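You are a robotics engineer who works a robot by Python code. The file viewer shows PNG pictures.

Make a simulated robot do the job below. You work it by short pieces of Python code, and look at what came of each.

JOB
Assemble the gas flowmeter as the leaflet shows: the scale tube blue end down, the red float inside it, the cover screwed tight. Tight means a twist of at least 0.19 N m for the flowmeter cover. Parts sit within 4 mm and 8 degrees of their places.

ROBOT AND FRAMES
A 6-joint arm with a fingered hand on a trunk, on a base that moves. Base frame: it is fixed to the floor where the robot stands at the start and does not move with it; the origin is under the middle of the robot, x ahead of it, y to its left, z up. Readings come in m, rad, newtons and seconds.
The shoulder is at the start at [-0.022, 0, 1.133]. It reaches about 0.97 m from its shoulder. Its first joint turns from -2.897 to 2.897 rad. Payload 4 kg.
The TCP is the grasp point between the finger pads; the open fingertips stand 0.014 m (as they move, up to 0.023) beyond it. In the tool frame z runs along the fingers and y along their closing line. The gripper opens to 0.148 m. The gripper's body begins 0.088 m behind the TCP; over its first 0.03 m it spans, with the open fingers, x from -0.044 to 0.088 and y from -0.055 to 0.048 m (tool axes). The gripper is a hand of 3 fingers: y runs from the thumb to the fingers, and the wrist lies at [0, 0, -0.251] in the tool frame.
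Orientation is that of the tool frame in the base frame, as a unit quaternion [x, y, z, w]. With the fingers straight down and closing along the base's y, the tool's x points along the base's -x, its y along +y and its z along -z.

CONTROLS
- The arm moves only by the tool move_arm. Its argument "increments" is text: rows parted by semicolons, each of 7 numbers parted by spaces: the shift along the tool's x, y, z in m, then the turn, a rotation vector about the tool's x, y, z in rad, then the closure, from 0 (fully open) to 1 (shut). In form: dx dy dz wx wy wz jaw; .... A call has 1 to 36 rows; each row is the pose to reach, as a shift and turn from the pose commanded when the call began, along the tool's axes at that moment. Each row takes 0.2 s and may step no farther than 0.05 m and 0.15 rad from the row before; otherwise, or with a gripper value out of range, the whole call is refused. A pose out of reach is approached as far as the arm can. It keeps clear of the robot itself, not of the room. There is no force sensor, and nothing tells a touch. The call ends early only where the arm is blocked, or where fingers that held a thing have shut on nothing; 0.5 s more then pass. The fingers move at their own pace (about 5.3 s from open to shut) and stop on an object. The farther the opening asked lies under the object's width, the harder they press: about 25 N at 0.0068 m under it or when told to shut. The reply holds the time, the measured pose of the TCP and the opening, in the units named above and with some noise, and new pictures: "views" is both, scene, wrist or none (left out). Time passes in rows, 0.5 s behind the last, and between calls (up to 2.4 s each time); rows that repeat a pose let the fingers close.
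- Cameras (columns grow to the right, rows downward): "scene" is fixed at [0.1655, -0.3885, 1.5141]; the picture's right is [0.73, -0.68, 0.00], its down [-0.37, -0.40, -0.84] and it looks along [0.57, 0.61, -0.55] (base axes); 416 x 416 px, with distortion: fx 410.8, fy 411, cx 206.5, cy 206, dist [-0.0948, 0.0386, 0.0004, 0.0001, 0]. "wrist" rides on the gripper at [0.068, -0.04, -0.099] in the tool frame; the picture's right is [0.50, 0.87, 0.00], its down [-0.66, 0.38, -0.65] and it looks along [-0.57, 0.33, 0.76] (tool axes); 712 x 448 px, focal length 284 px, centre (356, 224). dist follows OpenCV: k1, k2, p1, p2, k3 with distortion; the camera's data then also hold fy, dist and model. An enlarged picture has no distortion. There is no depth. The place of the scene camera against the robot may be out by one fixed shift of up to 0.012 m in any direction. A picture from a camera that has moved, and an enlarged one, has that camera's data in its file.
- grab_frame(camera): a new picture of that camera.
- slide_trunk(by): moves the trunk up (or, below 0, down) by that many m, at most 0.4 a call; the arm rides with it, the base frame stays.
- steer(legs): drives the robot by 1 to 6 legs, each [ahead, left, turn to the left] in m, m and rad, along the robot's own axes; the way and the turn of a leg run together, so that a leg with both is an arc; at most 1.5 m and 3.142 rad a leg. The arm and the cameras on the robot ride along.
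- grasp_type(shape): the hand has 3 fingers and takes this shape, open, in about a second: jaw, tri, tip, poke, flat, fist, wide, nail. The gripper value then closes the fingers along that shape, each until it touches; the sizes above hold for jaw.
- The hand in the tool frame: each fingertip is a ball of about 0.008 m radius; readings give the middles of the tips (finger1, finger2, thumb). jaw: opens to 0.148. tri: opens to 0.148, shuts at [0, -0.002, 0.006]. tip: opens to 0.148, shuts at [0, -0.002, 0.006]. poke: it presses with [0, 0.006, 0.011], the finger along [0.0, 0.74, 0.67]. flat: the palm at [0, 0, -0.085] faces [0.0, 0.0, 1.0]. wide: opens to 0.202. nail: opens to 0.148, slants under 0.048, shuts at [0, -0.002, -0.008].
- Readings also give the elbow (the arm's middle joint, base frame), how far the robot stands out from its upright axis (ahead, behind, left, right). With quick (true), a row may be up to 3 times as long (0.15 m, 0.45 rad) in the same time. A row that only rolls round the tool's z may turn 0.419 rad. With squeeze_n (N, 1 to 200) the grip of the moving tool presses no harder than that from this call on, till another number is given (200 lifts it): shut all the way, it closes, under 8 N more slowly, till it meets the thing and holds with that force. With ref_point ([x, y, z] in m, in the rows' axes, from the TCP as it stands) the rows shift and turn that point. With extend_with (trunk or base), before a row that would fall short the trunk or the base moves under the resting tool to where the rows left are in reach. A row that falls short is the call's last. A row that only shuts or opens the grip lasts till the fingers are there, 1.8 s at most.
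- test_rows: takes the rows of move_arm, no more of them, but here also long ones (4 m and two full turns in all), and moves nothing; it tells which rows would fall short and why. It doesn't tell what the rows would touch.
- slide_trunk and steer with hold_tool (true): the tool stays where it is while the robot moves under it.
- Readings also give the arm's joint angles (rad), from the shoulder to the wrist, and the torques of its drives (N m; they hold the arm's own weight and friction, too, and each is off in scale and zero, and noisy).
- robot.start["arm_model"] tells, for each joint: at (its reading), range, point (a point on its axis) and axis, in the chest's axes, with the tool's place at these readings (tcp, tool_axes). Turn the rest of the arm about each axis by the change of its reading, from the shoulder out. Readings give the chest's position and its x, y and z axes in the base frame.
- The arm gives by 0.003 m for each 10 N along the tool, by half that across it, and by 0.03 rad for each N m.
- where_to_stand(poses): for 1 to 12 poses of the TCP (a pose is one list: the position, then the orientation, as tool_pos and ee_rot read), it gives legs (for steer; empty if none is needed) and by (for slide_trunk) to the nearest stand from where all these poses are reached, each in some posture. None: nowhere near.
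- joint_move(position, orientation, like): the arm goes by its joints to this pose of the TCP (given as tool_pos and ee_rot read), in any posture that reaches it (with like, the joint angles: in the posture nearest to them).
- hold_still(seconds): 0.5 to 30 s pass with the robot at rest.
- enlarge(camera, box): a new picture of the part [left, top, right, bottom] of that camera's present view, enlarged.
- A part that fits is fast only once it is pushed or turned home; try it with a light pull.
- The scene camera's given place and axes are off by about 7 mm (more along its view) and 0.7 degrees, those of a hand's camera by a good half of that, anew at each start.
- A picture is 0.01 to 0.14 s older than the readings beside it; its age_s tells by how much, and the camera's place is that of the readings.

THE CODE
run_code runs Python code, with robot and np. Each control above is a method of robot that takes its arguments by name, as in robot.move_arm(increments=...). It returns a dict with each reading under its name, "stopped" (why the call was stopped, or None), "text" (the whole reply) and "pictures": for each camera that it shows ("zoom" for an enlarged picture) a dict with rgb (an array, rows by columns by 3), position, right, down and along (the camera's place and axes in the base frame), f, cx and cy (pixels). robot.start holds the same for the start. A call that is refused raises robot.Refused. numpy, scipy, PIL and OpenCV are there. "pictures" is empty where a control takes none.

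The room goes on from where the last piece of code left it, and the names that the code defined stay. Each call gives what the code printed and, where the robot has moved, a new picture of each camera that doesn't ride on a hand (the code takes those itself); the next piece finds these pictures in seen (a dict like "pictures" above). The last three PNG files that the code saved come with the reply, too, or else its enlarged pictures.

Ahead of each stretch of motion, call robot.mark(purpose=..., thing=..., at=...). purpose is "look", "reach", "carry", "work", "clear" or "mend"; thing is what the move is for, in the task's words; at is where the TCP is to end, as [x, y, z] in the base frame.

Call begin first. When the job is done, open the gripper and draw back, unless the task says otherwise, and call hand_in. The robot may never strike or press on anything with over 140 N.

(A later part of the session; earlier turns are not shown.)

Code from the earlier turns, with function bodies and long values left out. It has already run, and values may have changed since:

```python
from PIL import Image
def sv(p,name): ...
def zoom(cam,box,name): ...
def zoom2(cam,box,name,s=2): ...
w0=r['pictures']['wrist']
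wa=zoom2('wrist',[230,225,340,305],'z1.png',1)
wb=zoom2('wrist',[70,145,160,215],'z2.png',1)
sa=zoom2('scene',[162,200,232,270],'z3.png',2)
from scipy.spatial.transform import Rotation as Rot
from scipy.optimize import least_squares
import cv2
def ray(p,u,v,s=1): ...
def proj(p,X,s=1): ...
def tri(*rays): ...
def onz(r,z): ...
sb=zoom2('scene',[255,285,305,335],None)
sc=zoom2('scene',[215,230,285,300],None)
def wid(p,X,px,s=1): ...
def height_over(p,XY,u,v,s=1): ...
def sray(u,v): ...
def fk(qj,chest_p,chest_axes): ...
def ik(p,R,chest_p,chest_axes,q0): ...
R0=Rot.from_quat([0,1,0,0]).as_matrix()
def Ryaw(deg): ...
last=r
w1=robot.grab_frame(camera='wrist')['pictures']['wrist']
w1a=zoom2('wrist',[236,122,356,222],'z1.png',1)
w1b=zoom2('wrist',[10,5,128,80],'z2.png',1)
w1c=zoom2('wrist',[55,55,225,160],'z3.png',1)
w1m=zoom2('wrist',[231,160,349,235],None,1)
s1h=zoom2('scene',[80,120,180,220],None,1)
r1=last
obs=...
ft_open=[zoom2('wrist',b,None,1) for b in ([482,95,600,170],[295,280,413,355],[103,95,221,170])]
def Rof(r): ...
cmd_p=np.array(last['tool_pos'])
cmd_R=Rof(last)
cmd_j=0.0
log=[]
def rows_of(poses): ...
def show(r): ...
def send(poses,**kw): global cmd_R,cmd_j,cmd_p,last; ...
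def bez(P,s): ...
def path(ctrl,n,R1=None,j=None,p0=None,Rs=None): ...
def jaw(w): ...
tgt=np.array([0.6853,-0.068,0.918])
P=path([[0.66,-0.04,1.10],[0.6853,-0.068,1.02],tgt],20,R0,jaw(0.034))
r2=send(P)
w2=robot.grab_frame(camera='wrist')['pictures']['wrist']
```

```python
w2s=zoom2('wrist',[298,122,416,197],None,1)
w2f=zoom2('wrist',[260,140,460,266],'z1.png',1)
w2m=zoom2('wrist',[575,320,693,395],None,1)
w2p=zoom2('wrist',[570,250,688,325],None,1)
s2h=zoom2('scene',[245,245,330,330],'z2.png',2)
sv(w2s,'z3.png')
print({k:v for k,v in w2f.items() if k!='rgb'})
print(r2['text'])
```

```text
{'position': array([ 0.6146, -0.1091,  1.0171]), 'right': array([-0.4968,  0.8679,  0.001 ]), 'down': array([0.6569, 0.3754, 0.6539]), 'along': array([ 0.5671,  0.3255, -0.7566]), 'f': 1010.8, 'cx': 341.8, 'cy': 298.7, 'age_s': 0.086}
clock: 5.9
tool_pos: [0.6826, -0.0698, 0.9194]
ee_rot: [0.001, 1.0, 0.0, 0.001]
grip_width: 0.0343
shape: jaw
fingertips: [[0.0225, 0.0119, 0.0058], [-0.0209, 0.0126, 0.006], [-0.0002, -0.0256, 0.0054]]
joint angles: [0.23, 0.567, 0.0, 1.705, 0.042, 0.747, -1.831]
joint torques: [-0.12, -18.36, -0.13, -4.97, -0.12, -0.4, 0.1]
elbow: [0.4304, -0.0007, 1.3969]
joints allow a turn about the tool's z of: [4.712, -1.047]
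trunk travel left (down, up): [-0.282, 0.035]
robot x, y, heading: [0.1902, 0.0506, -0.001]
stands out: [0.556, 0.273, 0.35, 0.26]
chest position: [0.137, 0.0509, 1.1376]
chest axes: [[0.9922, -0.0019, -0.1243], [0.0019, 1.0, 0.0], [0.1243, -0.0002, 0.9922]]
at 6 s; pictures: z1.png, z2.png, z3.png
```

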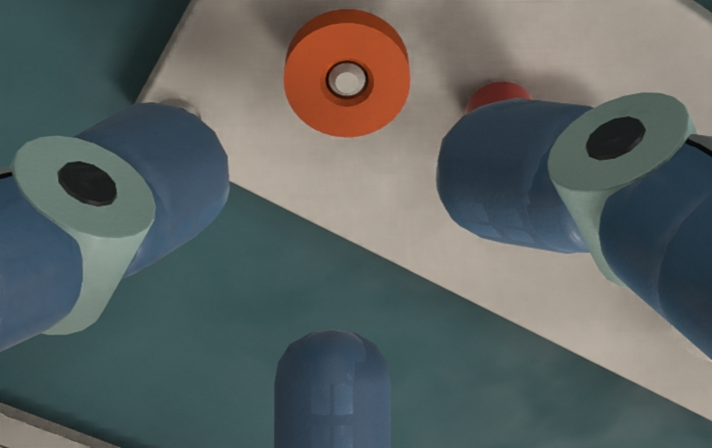

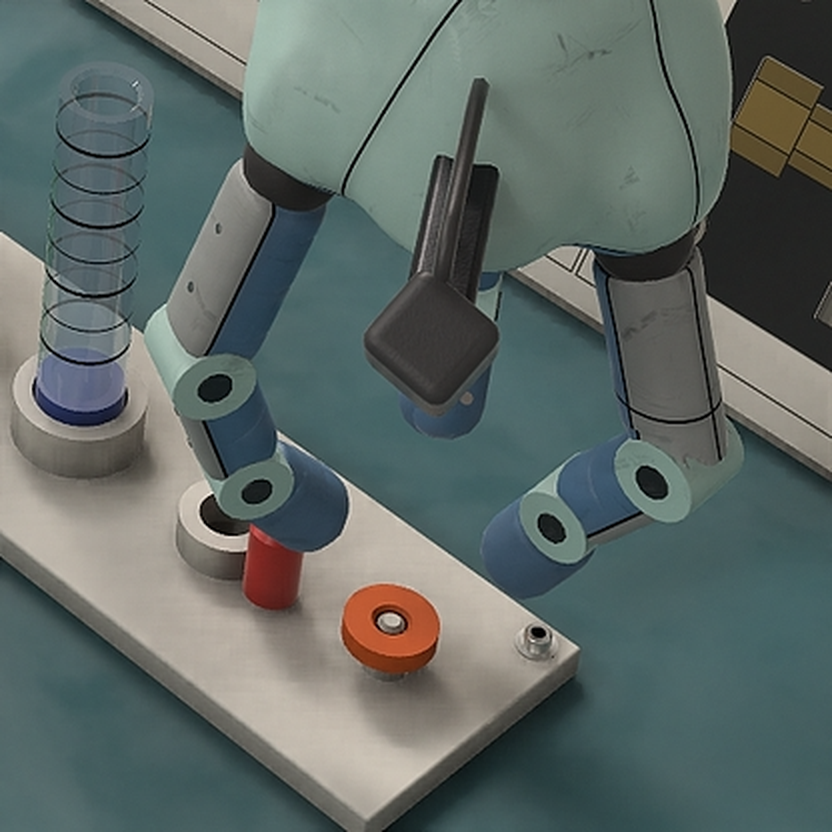

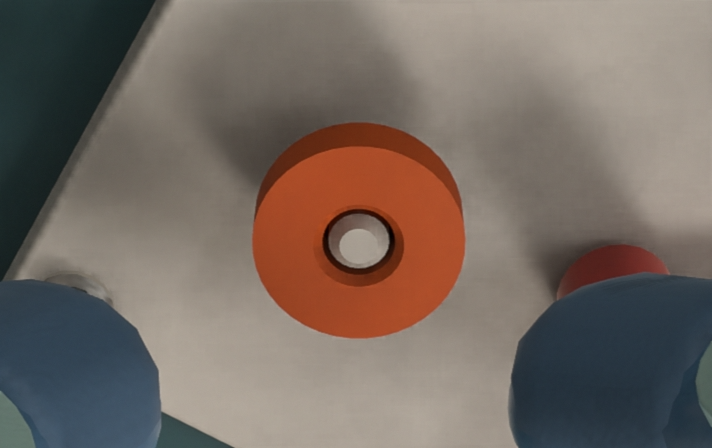

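```python
def tips_w(r): return np.array(r['tool_pos'])+np.array(r['fingertips'])@Rof(r).T
def sph_outline(p,C,rad,n=60):
    d=C-p['position'];D=np.linalg.norm(d);d=d/D
    a=np.cross(d,[0.3,0.5,0.1]);a/=np.linalg.norm(a);b=np.cross(d,a)
    t=np.linspace(0,2*np.pi,n)
    rr=rad*np.sqrt(1-(rad/D)**2)
    return C-d*rad**2/D+rr*(np.outer(np.cos(t),a)+np.outer(np.sin(t),b))
def circ(C,rad,n=90,ax=(0,0,1),t=None):
    ax=np.array(ax,float);ax/=np.linalg.norm(ax)
    a=np.array([1.,0,0]);a=a-ax*(a@ax);a/=np.linalg.norm(a);b=np.cross(ax,a)
    if t is None: t=np.linspace(0,2*np.pi,n)
    return np.array(C)+rad*(np.outer(np.cos(t),a)+np.outer(np.sin(t),b))
def overlay(p,curves,name,s=1,col=(0,255,0)):
    im=cv2.resize(np.ascontiguousarray(p['rgb']).astype(np.uint8),None,fx=s,fy=s,interpolation=cv2.INTER_CUBIC)
    for c in curves:
        uv=proj(p,c,s)-0.5
        cv2.polylines(im,[np.round(uv*16).astype(np.int32)],False,col,1,cv2.LINE_AA,4)
    Image.fromarray(im).save(name)
T=tips_w(r2)
overlay(w2f,[sph_outline(w2f,c,0.008) for c in T],'z1.png',2)
overlay(s2h,[sph_outline(s2h,c,0.008) for c in T],'z2.png',2)
overlay(w1,[sph_outline(w1,c,0.008) for c in tips_w(r1)],'z3.png',2)
obs['seal'].append((w2s,358.5,243,1))
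rs=[ray(*o) for o in obs['seal']]
print(tri(*rs),tri(rs[0],rs[2],rs[3]))
for p,r in ((w0,robot.start),(w1,r1),(w2,r2)):
    print(Rof(r).T@(p['position']-np.array(r['tool_pos'])),Rof(r).T@p['right'],Rof(r).T@p['along'])
```

```text
(array([ 0.6847, -0.0681,  0.8722]), [0.0007, 0.0018, 0.0013, 0.0018]) (array([ 0.6845, -0.0683,  0.8714]), [0.0012, 0.0011, 0.0012])
[ 0.0683 -0.0392 -0.0992] [ 0.4991  0.8666 -0.0007] [-0.5663  0.3268  0.7567]
[ 0.0681 -0.0383 -0.0983] [ 0.4975  0.8674 -0.0008] [-0.5674  0.3262  0.756 ]
[ 0.0677 -0.0394 -0.0978] [ 0.4985  0.8669 -0.002 ] [-0.5649  0.3266  0.7577]
at 6 s; pictures: z1.png, z2.png, z3.png
```

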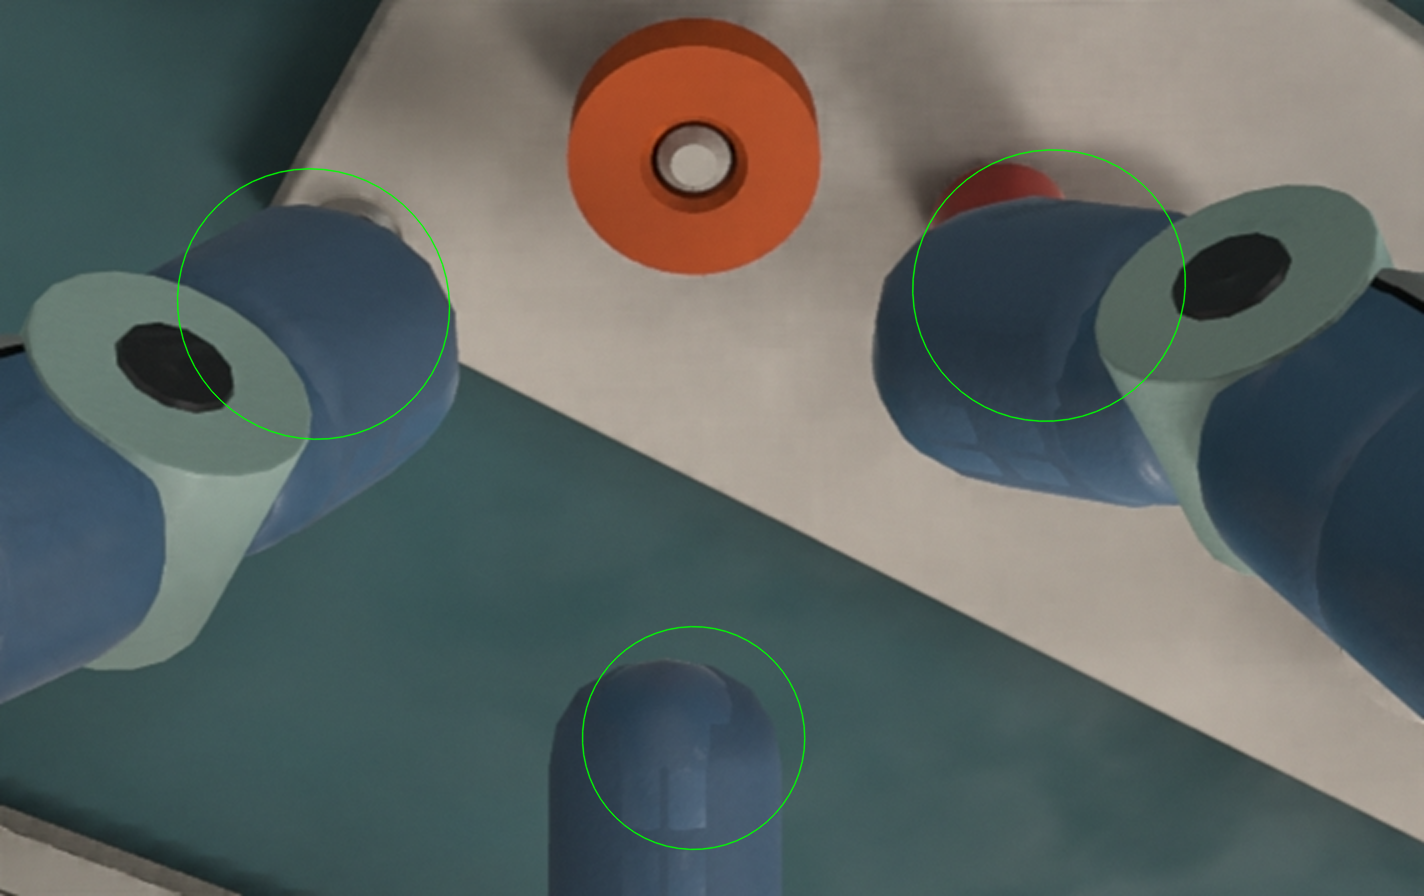

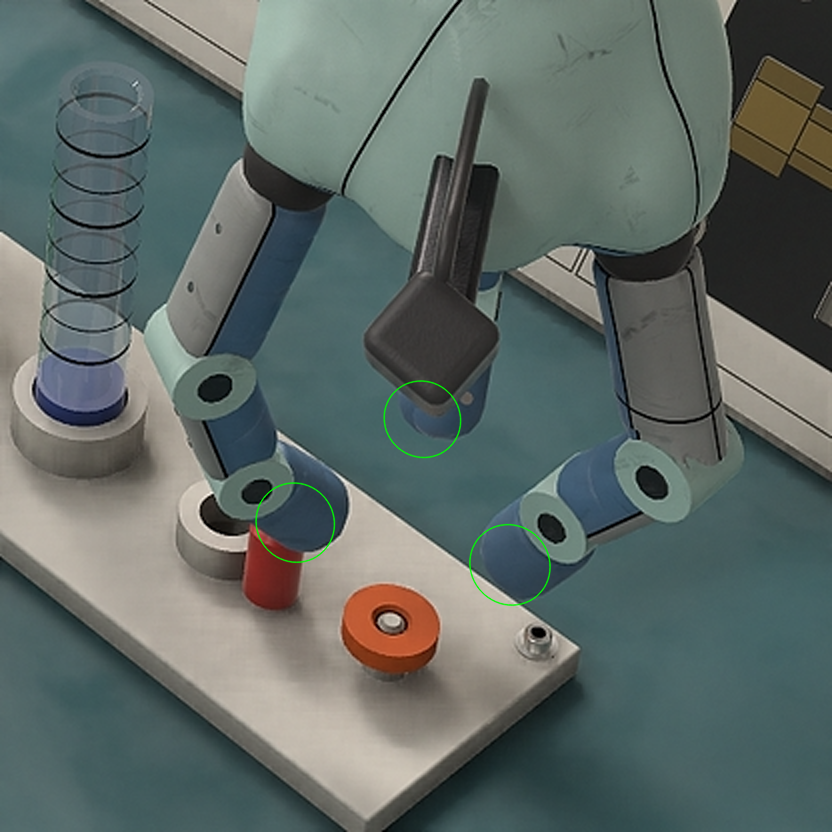

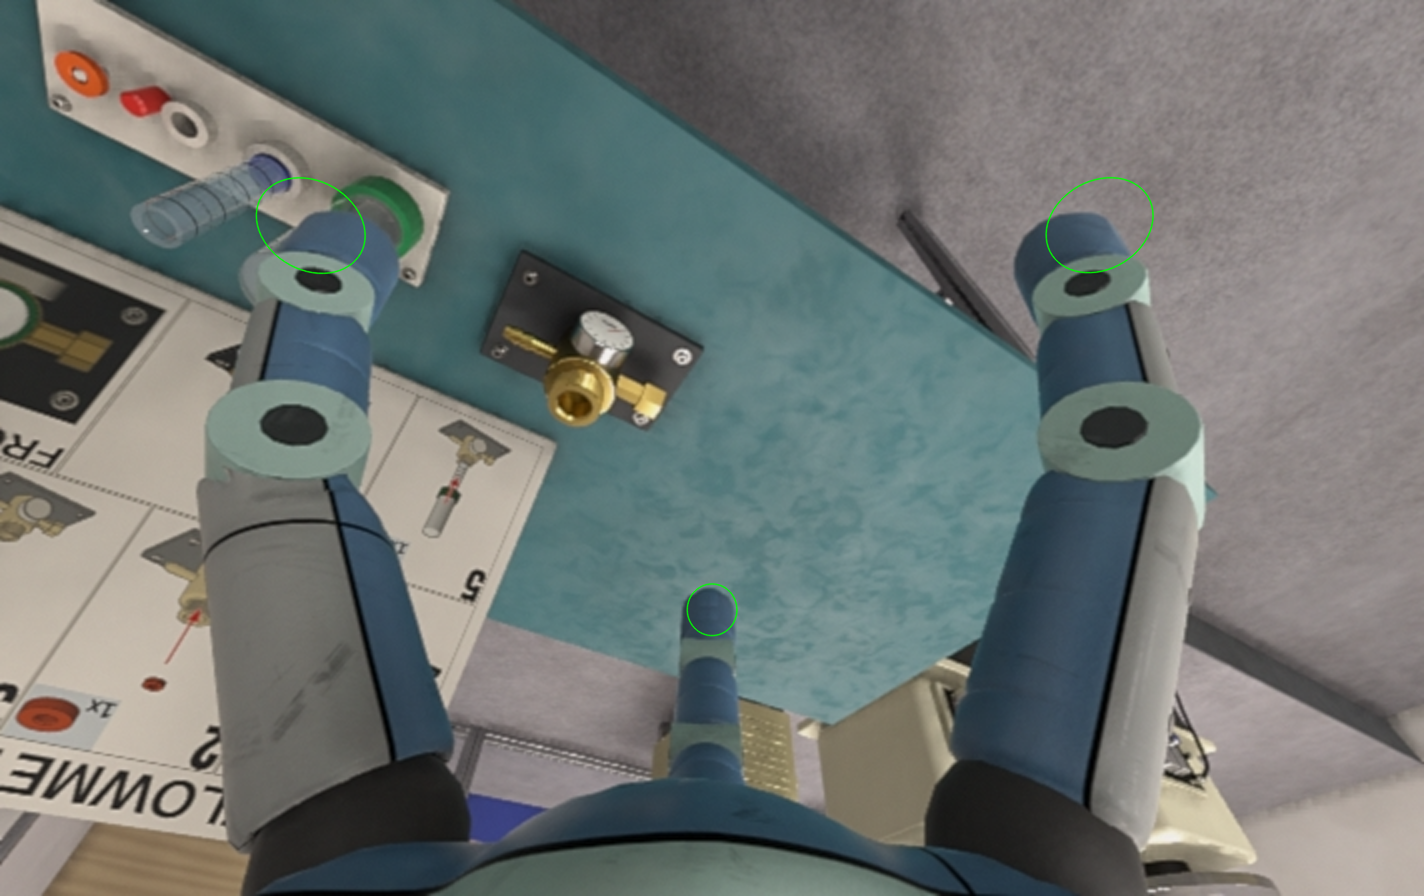

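```python
w2m=zoom2('wrist',[585,340,703,415],None,1)
w2l=zoom2('wrist',[160,165,320,265],None,1)
w2r=zoom2('wrist',[385,155,545,255],None,1)
w2t=zoom2('wrist',[295,50,413,125],None,1)
def mont(ps,name,cols=2,s=1):
    ims=[cv2.resize(np.ascontiguousarray(p['rgb']).astype(np.uint8),None,fx=s,fy=s,interpolation=cv2.INTER_CUBIC) for p in ps]
    while len(ims)%cols: ims.append(np.zeros_like(ims[0]))
    Image.fromarray(np.vstack([np.hstack(ims[i:i+cols]) for i in range(0,len(ims),cols)])).save(name)
mont([w2m,w2p,w2l,w2r],'z1.png')
mont([ft_open[0],ft_open[2],ft_open[1],w2t],'z2.png')
s2f=zoom2('scene',[256,265,326,335],None)
mont([s1h,s2f],'z3.png',2,2)
```

```text
at 6 s; pictures: z1.png, z2.png, z3.png
```

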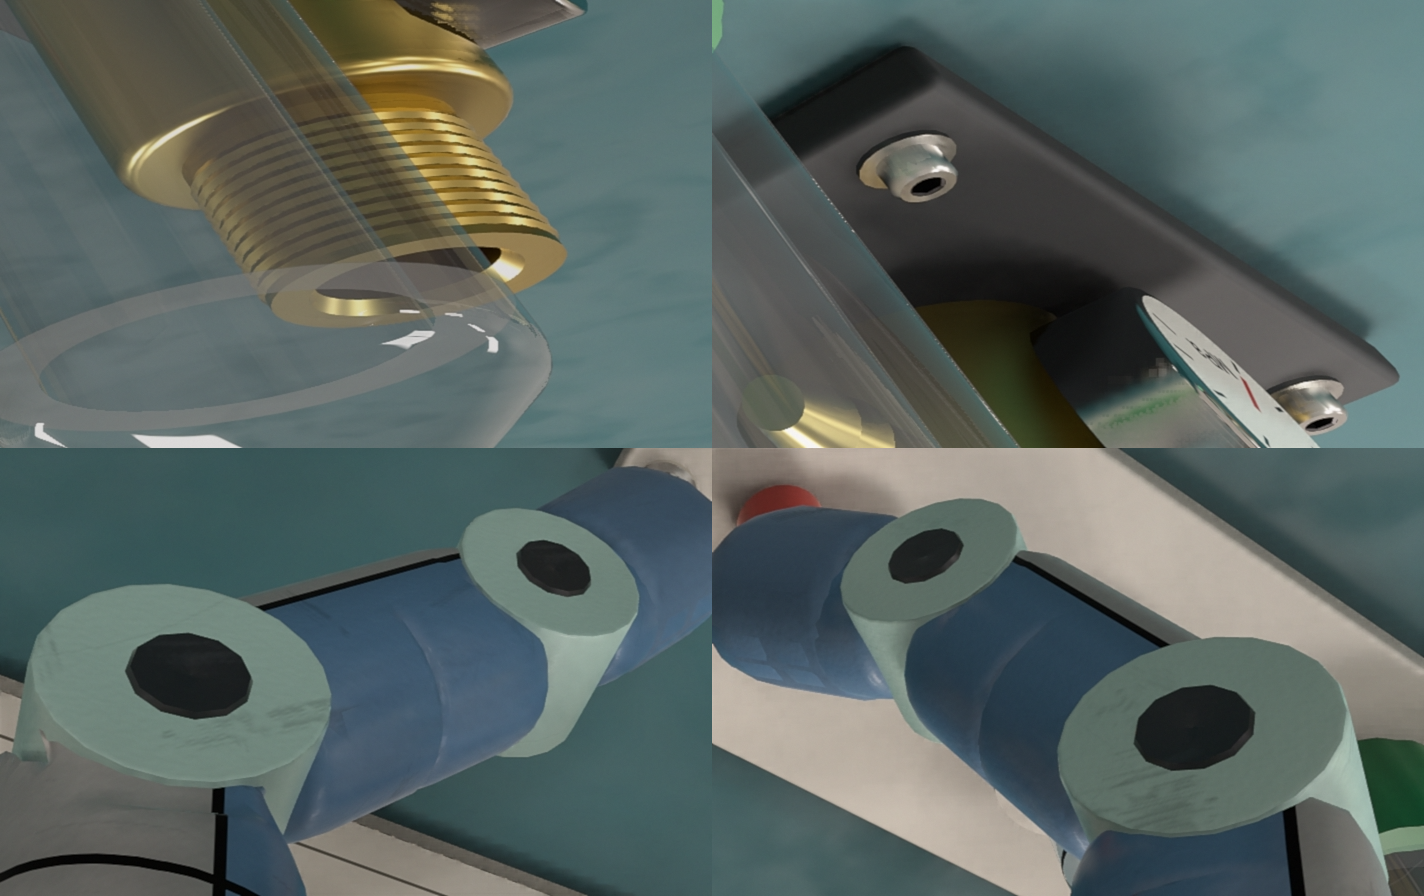

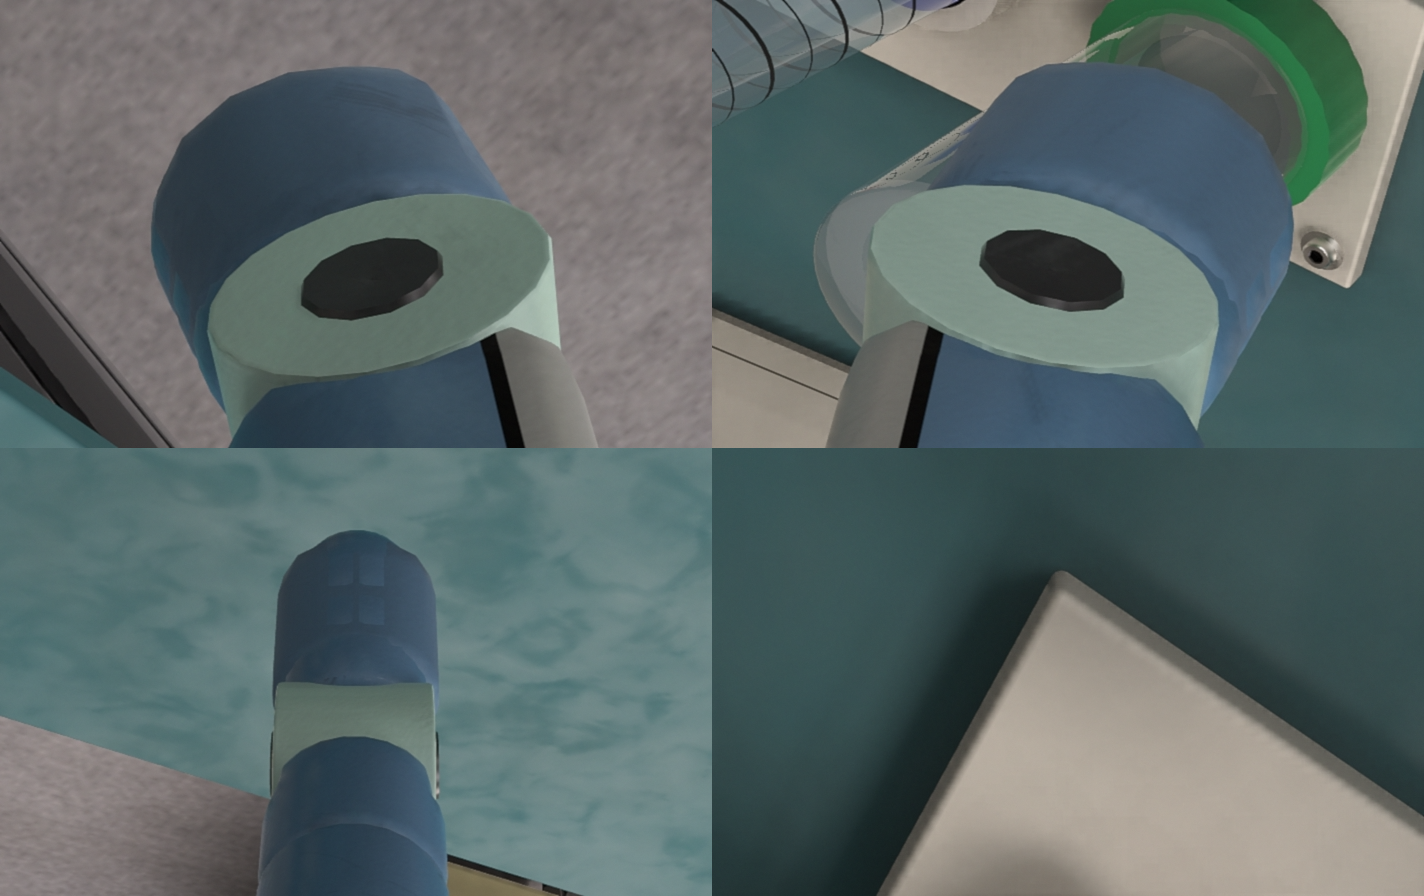

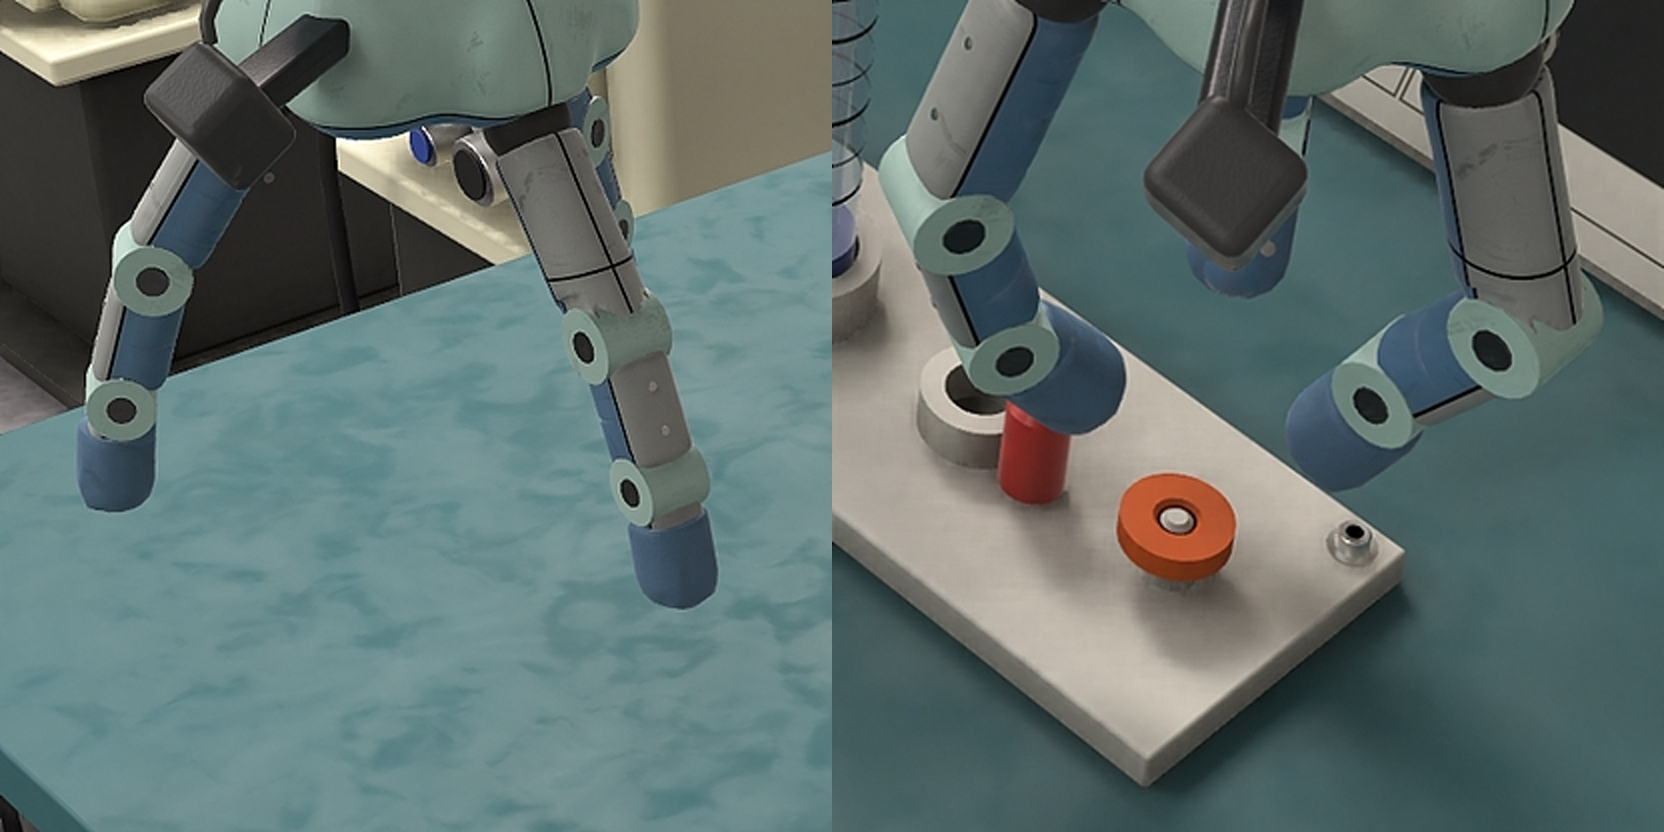

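```python
from scipy import ndimage as ndi
def blob(p,u,v,rad,s=1):
    u/=s;v/=s;rad/=s
    g=np.asarray(p['rgb']).astype(float).mean(2)
    g=cv2.resize(g,None,fx=4,fy=4,interpolation=cv2.INTER_CUBIC)
    yy,xx=np.mgrid[:g.shape[0],:g.shape[1]]
    d=np.hypot((xx+.5)/4-u,(yy+.5)/4-v)
    lo=np.median(g[d<max(1,rad*0.25)]);hi=np.percentile(g[d<rad*1.4],70)
    lab,n=ndi.label((g<(lo+hi)/2)&(d<rad*1.6))
    m=ndi.binary_fill_holes(lab==lab[int(v*4),int(u*4)])
    return ((xx[m]+.5).mean()/4,(yy[m]+.5).mean()/4)
def camR(p):
    M=np.array([p['right'],p['down'],p['along']]).T
    U,_,Vt=np.linalg.svd(M);return U@Vt
HE_t=R0.T@(w0['position']-np.array(robot.start['tool_pos'])); HE_R=R0.T@camR(w0)
def tool_of(p):
    R=camR(p)@HE_R.T; return p['position']-R@HE_t,R
O=[] # name, view, picture, u, v, sigma px
def add(name,view,p,u,v,s=1,rad=None,sg=None):
    if rad:
        uu,vv=blob(p,u,v,rad,s)
        if np.hypot(uu-u/s,vv-v/s)>2.5: print('moved',name,view,u/s,v/s,uu,vv); uu,vv=u/s,v/s
    else: uu,vv=u/s,v/s
    O.append((name,view,p,uu,vv,sg or (0.4 if rad else 0.8)))
add('mouth','w0',wa,298,370);add('mouth','s',sa,439,240,2);add('mouth','w1',w1a,315.5,361);add('mouth','w2',w2m,417,280,sg=8)
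add('sNR','w0',wa,204,95,1,6);add('sNR','s',sa,502,676,2,9);add('sNR','w1',w1a,215,78,1,7);add('sNR','w2',w2p,927-712,185,1,15)
add('sNL','w0',wa,537,226,1,6);add('sNL','s',sa,150,409,2,9);add('sNL','w1',w1a,557,258,1,7);add('sNL','w2',w2p,1323-712,422,1,12)
add('sFR','w0',wa,137,214,1,6);add('sFR','s',sa,743,539,2,9);add('sFR','w1',w1a,143,245,1,7)
add('peg','w0',wb,248,285);add('peg','s',sb,499,397,2);add('peg','w1',w1b,178,194);add('peg','w2',w2s,357.5,245.5)
add('ts','w0',wb,183,314,1,7);add('ts','s',sb,749,417,2,12);add('ts','w1',w1b,111,280,1,10)
add('f1d2','w2',w2r,926-712,556-448,1,36);add('f1m2','w2',w2r,1194-712,727-448,1,58)
add('thd2','w2',w2l,553,568-448,1,36);add('thm2','w2',w2l,189,676-448,1,58)
add('f1d2','s',s2f,1014-832,361,2,18);add('f1m2','s',s2f,963-832,235,2,20);add('thd2','s',s2f,1370-832,403,2,19);add('thm2','s',s2f,1491-832,350,2,21)
add('f1d1','w1',ft_open[0],372,278,1,68);add('thd1','w1',ft_open[2],1052-712,270,1,68)
add('f1d1','s',s1h,121,409,2,15);add('thd1','s',s1h,629,492,2,14)
def corr(p,view,par):
    q=dict(p);R=camR(p);t=np.array(p['position'],float)
    if view=='s': t=t+par['s'][:3];R=Rot.from_rotvec(par['s'][3:]).as_matrix()@R
    else:
        tp,tR=tool_of(p)
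        if view in par: tp=tp+par[view][:3];tR=Rot.from_rotvec(par[view][3:]).as_matrix()@tR
        t=tp+tR@(HE_t+par['he'][:3]);R=tR@Rot.from_rotvec(par['he'][3:]).as_matrix()@HE_R
        q['tool']=(tp,tR)
    q.update(position=t,right=R[:,0],down=R[:,1],along=R[:,2]);return q
pri={'s':[.007]*3+[.01]*3,'he':[.003]*3+[.006]*3,'w0':[.0002]*3+[.0005]*3,'w1':[.001]*3+[.002]*3,'w2':[.0002]*3+[.0005]*3}
hw=171/ft_open[1]['f']*0.1707/2; print('hw',hw)
hand=[('f1d2','thd2','w2',w2),('f1d1','thd1','w1',w1)]
def bundle():
    names=sorted({o[0] for o in O});ks=list(pri)
    X0=np.concatenate([tri(*[ray(o[2],o[3],o[4]) for o in O if o[0]==n])[0] for n in names])
    def un(x): return {k:x[6*i:6*i+6] for i,k in enumerate(ks)},dict(zip(names,x[6*len(ks):].reshape(-1,3)))
    def f(x):
        par,X=un(x);res=[]
        for n,v,p,uu,vv,sg in O: res+=list((proj(corr(p,v,par),X[n])-[uu,vv])/sg)
        for a,b,v,p in hand:
            tp,tR=corr(p,v,par)['tool'];A=tR.T@(X[a]-tp);B=tR.T@(X[b]-tp)
            res+=[(A@[.5,-.866,0]-hw)/.0003,(B[0]-hw)/.0003]
        for k in ks: res+=list(par[k]/pri[k])
        return np.array(res)
    s=least_squares(f,np.r_[np.zeros(6*len(ks)),X0],x_scale=0.001)
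    return (*un(s.x),s)
par,X,s=bundle()
print(par);print('cost',s.cost*2,len(s.fun)-len(s.x))
for n in X: print(n,X[n])
for i,o in enumerate(O): print(o[0],o[1],np.round(s.fun[2*i:2*i+2]*o[5],1),end='; ')
for v,p,ns in (('w2',w2,['f1d2','thd2','f1m2','thm2']),('w1',w1,['f1d1','thd1'])):
    tp,tR=corr(p,v,par)['tool']
    for n in ns:
        A=tR.T@(X[n]-tp); print(n,A,(A@[.866,.5,0],A@[.5,-.866,0]) if n[0]=='f' else '')
```

```text
moved sNL w2 611.0 422.0 607.691360166551 423.8324080499653
hw 0.00859430573548463
{'s': array([ 0.0004,  0.0026, -0.0086, -0.0024,  0.0034,  0.0003]), 'he': array([ 0.0077, -0.0029, -0.0015,  0.0055,  0.0046,  0.0002]), 'w0': array([-0.    ,  0.    ,  0.    , -0.0001, -0.    ,  0.0002]), 'w1': array([-0.0006, -0.0014, -0.0001, -0.0013,  0.0006, -0.0001]), 'w2': array([ 0.    ,  0.    , -0.    ,  0.0001, -0.    , -0.0002])}
cost 26.35827376335913 36
f1d1 [0.4771 0.2656 1.1349]
f1d2 [ 0.643  -0.0568  0.9224]
f1m2 [ 0.6324 -0.0514  0.9544]
mouth [0.7036 0.2213 0.9285]
peg [ 0.6741 -0.073   0.8747]
sFR [0.735  0.1626 0.8677]
sNL [0.6727 0.2806 0.8682]
sNR [0.6692 0.1648 0.8678]
thd1 [0.5403 0.1549 1.1345]
thd2 [ 0.6743 -0.1054  0.9269]
thm2 [ 0.6735 -0.1249  0.9548]
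ts [ 0.7016 -0.092   0.8657]
mouth w0 [-0.5 -0.1]; mouth s [-0.5  0.4]; mouth w1 [0.1 0.6]; mouth w2 [ 0.3 -2.2]; sNR w0 [0.2 0.4]; sNR s [ 0.3 -0.2]; sNR w1 [-0.3  0.3]; sNR w2 [ 0.1 -0.4]; sNL w0 [-0.1 -0.4]; sNL s [-0.3 -0. ]; sNL w1 [ 0.2 -0.4]; sNL w2 [-0.1  0.4]; sFR w0 [0.1 0. ]; sFR s [0. 0.]; sFR w1 [-0.1 -0. ]; peg w0 [-0.5 -0.2]; peg s [0.4 0.4]; peg w1 [0.2 0.1]; peg w2 [0.3 0.2]; ts w0 [0. 0.]; ts s [ 0.1 -0.1]; ts w1 [ 0.  -0.1]; f1d2 w2 [-0. -0.]; f1m2 w2 [-0. -0.]; thd2 w2 [-0.  0.]; thm2 w2 [-0.  0.]; f1d2 s [-0.1 -0.1]; f1m2 s [-0.  -0.2]; thd2 s [-0.1  0.1]; thm2 s [-0.1  0.1]; f1d1 w1 [ 0. -0.]; thd1 w1 [-0.  0.]; f1d1 s [ 0.1 -0. ]; thd1 s [-0.1  0. ]; f1d2 [ 0.04    0.0132 -0.0045] (np.float64(0.041248675229721414), np.float64(0.008624441406103231))
thd2 [ 0.0086 -0.0354 -0.009 ] 
f1m2 [ 0.0506  0.0185 -0.0365] (np.float64(0.05309850438354733), np.float64(0.00930449114057409))
thm2 [ 0.0093 -0.0549 -0.0369] 
f1d1 [ 0.072   0.0317 -0.0112] (np.float64(0.07817237309442049), np.float64(0.008535910154185644))
thd1 [ 0.0085 -0.0789 -0.0108]
at 6 s; pictures: none, as the robot has not moved
```

```python
def bundle():
    names=sorted({o[0] for o in O});ks=list(pri)
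    X0=np.concatenate([tri(*[ray(o[2],o[3],o[4]) for o in O if o[0]==n])[0] for n in names])
    def un(x): return {k:x[6*i:6*i+6] for i,k in enumerate(ks)},dict(zip(names,x[6*len(ks):].reshape(-1,3)))
    def f(x,dbg=False):
        par,X=un(x);res=[];Ls=[]
        for n,v,p,uu,vv,sg in O: res+=list((proj(corr(p,v,par),X[n])-[uu,vv])/sg)
        for (a,b,v,p),r in zip(hand,(r2,r1)):
            tp,tR=corr(p,v,par)['tool'];A=tR.T@(X[a]-tp);B=tR.T@(X[b]-tp)
            res+=[(A@[.5,-.866,0]-hw)/.0004,(B[0]-hw)/.0004]
            ft=np.array(r['fingertips'])
            Ls+=[np.hypot((A-ft[0])@[.866,.5,0],A[2]-ft[0][2]),np.hypot(B[1]-ft[2][1],B[2]-ft[2][2])]
            if v=='w1':
                rr=(A@[.866,.5,0]-B[1])/2;C=np.array([-.866*rr,.5*rr,(A[2]+B[2])/2])
                e=proj(corr(ft_open[1],v,par),tp+tR@C)-[355,317]; res+=list(e/5)
                if dbg: print('far finger',e)
        res+=list((np.array(Ls)-np.mean(Ls))/.0005)
        if dbg: print('L',Ls)
        for k in ks: res+=list(par[k]/pri[k])
        return np.array(res)
    s=least_squares(f,np.r_[np.zeros(6*len(ks)),X0],x_scale=0.001);f(s.x,True)
    return (*un(s.x),s)
pri['he']=[.004]*3+[.006]*3
par,X,s=bundle()
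print(par);print('cost',s.cost*2,len(s.fun)-len(s.x))
print('sd',np.sqrt(np.diag(np.linalg.inv(s.jac.T@s.jac)))[:12])
for n in X: print(n,X[n])
def tips_c(p,view,r):
    tp,tR=corr(p,view,par)['tool'];return tp+np.array(r['fingertips'])@tR.T
T=tips_c(w2,'w2',r2); print(corr(w2,'w2',par)['tool'][0])
q=corr(w2f,'w2',par);overlay(q,[sph_outline(q,c,0.008) for c in T],'z1.png',2)
q=corr(s2f,'s',par);overlay(q,[sph_outline(q,c,0.008) for c in T],'z2.png',2)
q=corr(s1h,'s',par);overlay(q,[sph_outline(q,c,0.008) for c in tips_c(w1,'w1',r1)],'z3.png',2)
```

```text
far finger [2.1472 2.4577]
L [np.float64(0.02123212445768024), np.float64(0.020970630787002148), np.float64(0.02132403952805836), np.float64(0.02053778847868992)]
{'s': array([ 0.0001,  0.0027, -0.0047, -0.0026,  0.0029,  0.0002]), 'he': array([ 0.0077, -0.003 , -0.0055,  0.0056,  0.0044,  0.0002]), 'w0': array([-0.    ,  0.    , -0.    , -0.0001,  0.    ,  0.0002]), 'w1': array([-0.0007, -0.0014, -0.0001, -0.0012,  0.0004, -0.0001]), 'w2': array([ 0.    ,  0.    ,  0.    ,  0.0002,  0.    , -0.0002])}
cost 26.032638377813697 42
sd [0.0018 0.0014 0.0024 0.0024 0.0022 0.0019 0.0004 0.0003 0.002  0.0021 0.0017 0.0015]
f1d1 [0.477  0.2657 1.1387]
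f1d2 [ 0.6431 -0.0568  0.9264]
f1m2 [ 0.6325 -0.0514  0.9584]
mouth [0.7036 0.2212 0.9326]
peg [ 0.6741 -0.073   0.8788]
sFR [0.7351 0.1625 0.8718]
sNL [0.6728 0.2806 0.8722]
sNR [0.6692 0.1647 0.8719]
thd1 [0.5402 0.1548 1.1386]
thd2 [ 0.6743 -0.1054  0.931 ]
thm2 [ 0.6736 -0.125   0.9589]
ts [ 0.7017 -0.092   0.8698]
[ 0.683  -0.07    0.9179]
at 6 s; pictures: z1.png, z2.png, z3.png
```

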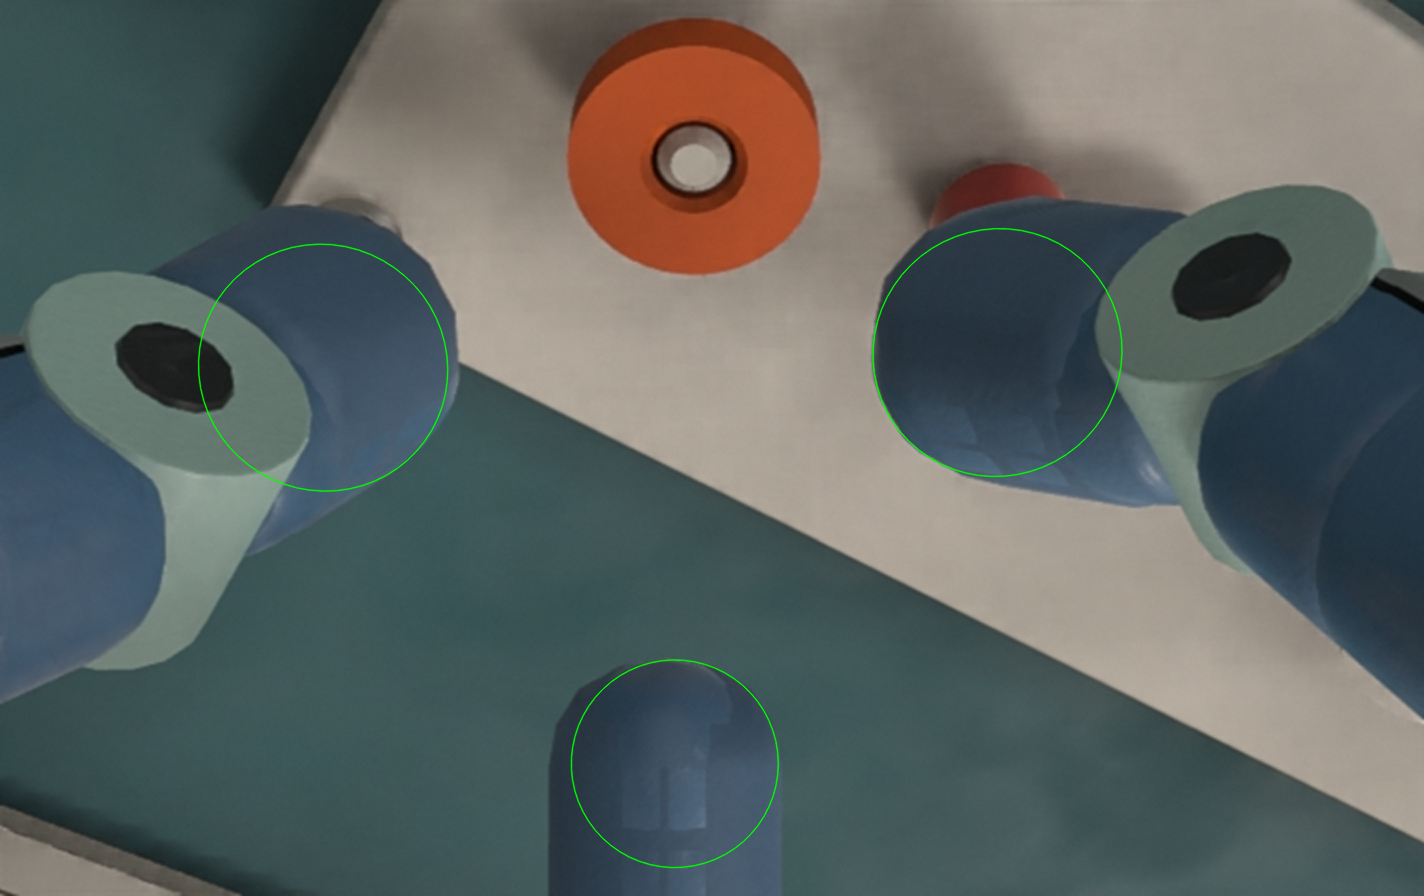

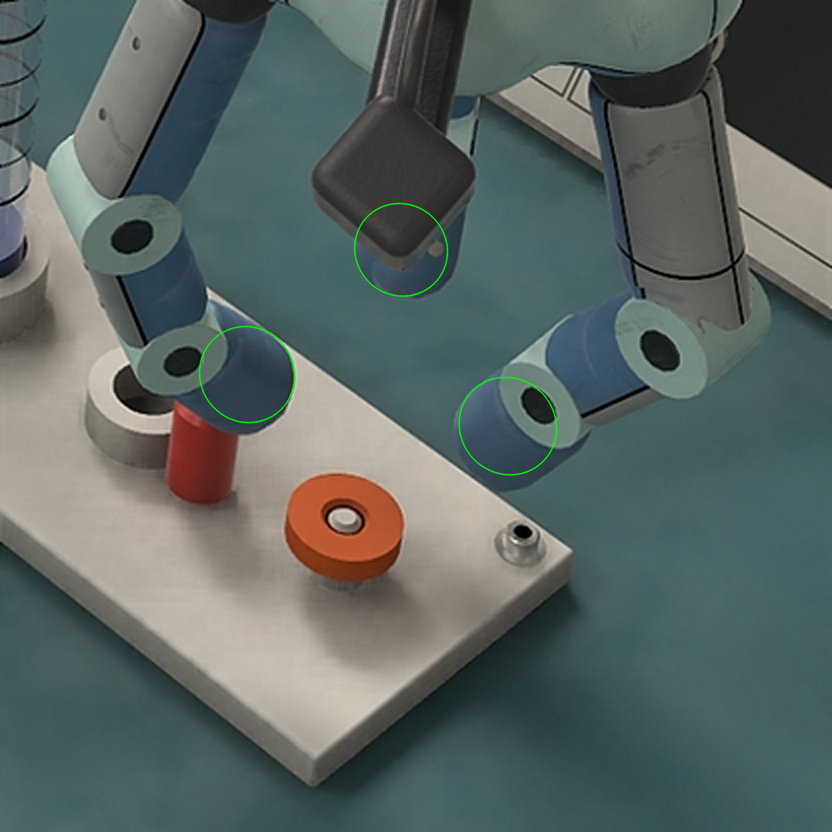

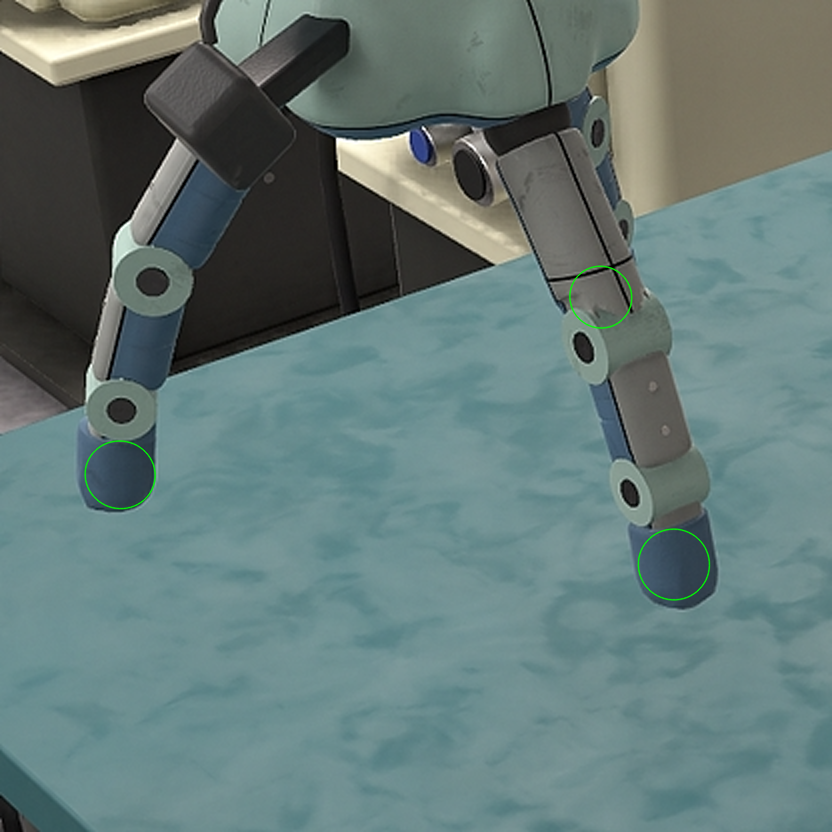

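```python
def edges(q,C,rad,win=5,n=120,ax=(0,0,1),rng=None,thr=6,mask=None):
    """sub-pixel colour edges near the projected circle"""
    t=np.linspace(0,2*np.pi,n,endpoint=False) if rng is None else np.radians(np.linspace(*rng,n))
    uv=proj(q,circ(C,rad,ax=ax,t=t));uv2=proj(q,circ(C,rad,ax=ax,t=t+1e-3))
    tg=uv2-uv;tg/=np.linalg.norm(tg,axis=1)[:,None];nr=np.c_[tg[:,1],-tg[:,0]]
    im=ndi.gaussian_filter(np.asarray(q['rgb']).astype(float),(0.7,0.7,0))
    ss=np.arange(-win,win+.01,0.25);out=[]
    for a,b in zip(uv,nr):
        pts=a+np.outer(ss,b)
        if pts.min()<1 or pts[:,0].max()>im.shape[1]-1 or pts[:,1].max()>im.shape[0]-1: continue
        pr=np.stack([ndi.map_coordinates(im[...,c],[pts[:,1]-.5,pts[:,0]-.5],order=1) for c in range(3)],1)
        g=np.linalg.norm(ndi.gaussian_filter1d(pr,2,axis=0,order=1,mode='nearest'),axis=1)*4
        i=g.argmax()
        if g[i]<thr or i in(0,len(g)-1): continue
        d=0.5*(g[i-1]-g[i+1])/(g[i-1]-2*g[i]+g[i+1])
        e=a+(ss[i]+d*.25)*b
        if mask is None or mask(e): out.append(e)
    return np.array(out).reshape(-1,2)
def cdist(q,C,rad,E,ax=(0,0,1)):
    uv=proj(q,circ(C,rad,n=361,ax=ax))
    i=np.argmin(((E[:,None]-uv[None,:-1])**2).sum(2),1)
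    tg=uv[i+1]-uv[(i-1)%360];tg/=np.linalg.norm(tg,axis=1)[:,None]
    d=E-uv[i];return d[:,0]*tg[:,1]-d[:,1]*tg[:,0]
def fitc(qs,C,rad,wins=(6,3,2),fix_r=False,fix_z=False,**kw):
    x=np.r_[C,rad];x0=x.copy()
    for win in wins:
        Es=[edges(q,x[:3],x[3],win,**kw) for q in qs]
        def f(y): return np.concatenate([cdist(q,y[:3],y[3],E) for q,E in zip(qs,Es) if len(E)]+[[(y[3]-x0[3])*1e6*fix_r]*20,[(y[2]-x0[2])*1e6*fix_z]*20])
        s=least_squares(f,x,loss='cauchy',f_scale=0.5,x_scale=1e-3);x=s.x
    print('  fit',np.round(x[:3]*1000,2),'dia %.2f'%(x[3]*2000),[(len(E),round(float(np.median(abs(cdist(q,x[:3],x[3],E)))),2)) for q,E in zip(qs,Es) if len(E)])
    return x[:3],x[3]
C=lambda p,v: corr(p,v,par)
qs=[C(w2s,'w2'),C(sb,'s'),C(w1b,'w1'),C(wb,'w0')]
print('seal top');Sc,Sr=fitc(qs,X['peg']-[0,0,.0003],0.0102)
print('seal bottom')
for dz in (0.005,):
    E=edges(qs[0],Sc-[0,0,dz],Sr,8,rng=(160,260))
    print(least_squares(lambda y:cdist(qs[0],Sc-[0,0,y[0]],Sr,E),[dz],loss='cauchy').x)
qm=[C(wa,'w0'),C(sa,'s'),C(w1m,'w1'),C(w2m,'w2')]
print('neck');Mc,Mr=fitc(qm[:3],X['mouth'],0.0168)
print('chamfer');Mc2,Mr2=fitc(qm[:3],Mc,0.0118,wins=(2,2))
print('bore');Mc3,Mr3=fitc(qm[:3],Mc-[0,0,.0013],0.0105,wins=(2,2))
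print('float');Fc,_=tri(ray(C(sb,'s'),309,231,2),ray(C(w1b,'w1'),333,285));print(Fc,_)
print('holder');Hc,_=tri(ray(C(sb,'s'),223,217,2),ray(C(w1b,'w1'),494,343));print(Hc,_)
Hc,Hr=fitc([C(sb,'s'),C(w1b,'w1')],Hc,0.011)
print('tube');Tc,_=tri(ray(C(sc,'s'),485,290,2),ray(C(w1c,'w1'),98,246));print(Tc,_)
print('tray top',height_over(C(sb,'s'),Fc,297,342,2))
overlay(qs[0],[circ(Sc,Sr),circ(Sc-[0,0,.005],Sr)],'z1.png',2)
overlay(qm[2],[circ(Mc,Mr),circ(Mc2,Mr2),circ(Mc3,Mr3)],'z2.png',2)
overlay(qm[1],[circ(Mc,Mr),circ(Mc2,Mr2),circ(Mc3,Mr3)],'z3.png',2)
```

```text
seal top
  fit [674.05 -72.98 879.05] dia 20.03 [(120, 0.24), (120, 0.41), (120, 0.57), (120, 0.23)]
seal bottom
[0.005]
neck
  fit [703.99 221.41 932.8 ] dia 33.05 [(120, 0.19), (120, 0.14), (119, 0.17)]
chamfer
  fit [704.   221.38 932.85] dia 24.05 [(118, 0.19), (120, 0.24), (113, 0.14)]
bore
  fit [703.88 221.4  931.34] dia 21.01 [(120, 0.25), (120, 0.22), (117, 0.13)]
float
[ 0.6714 -0.044   0.8881] [0.0003, 0.0003]
holder
[ 0.6753 -0.0279  0.8753] [0.0001, 0.0001]
  fit [675.78 -27.99 874.99] dia 22.09 [(100, 0.11), (119, 0.11)]
tube
[0.6769 0.0168 0.9663] [0.0001, 0.0001]
tray top [ 0.6714 -0.0441  0.8679]
at 6 s; pictures: z1.png, z2.png, z3.png
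```

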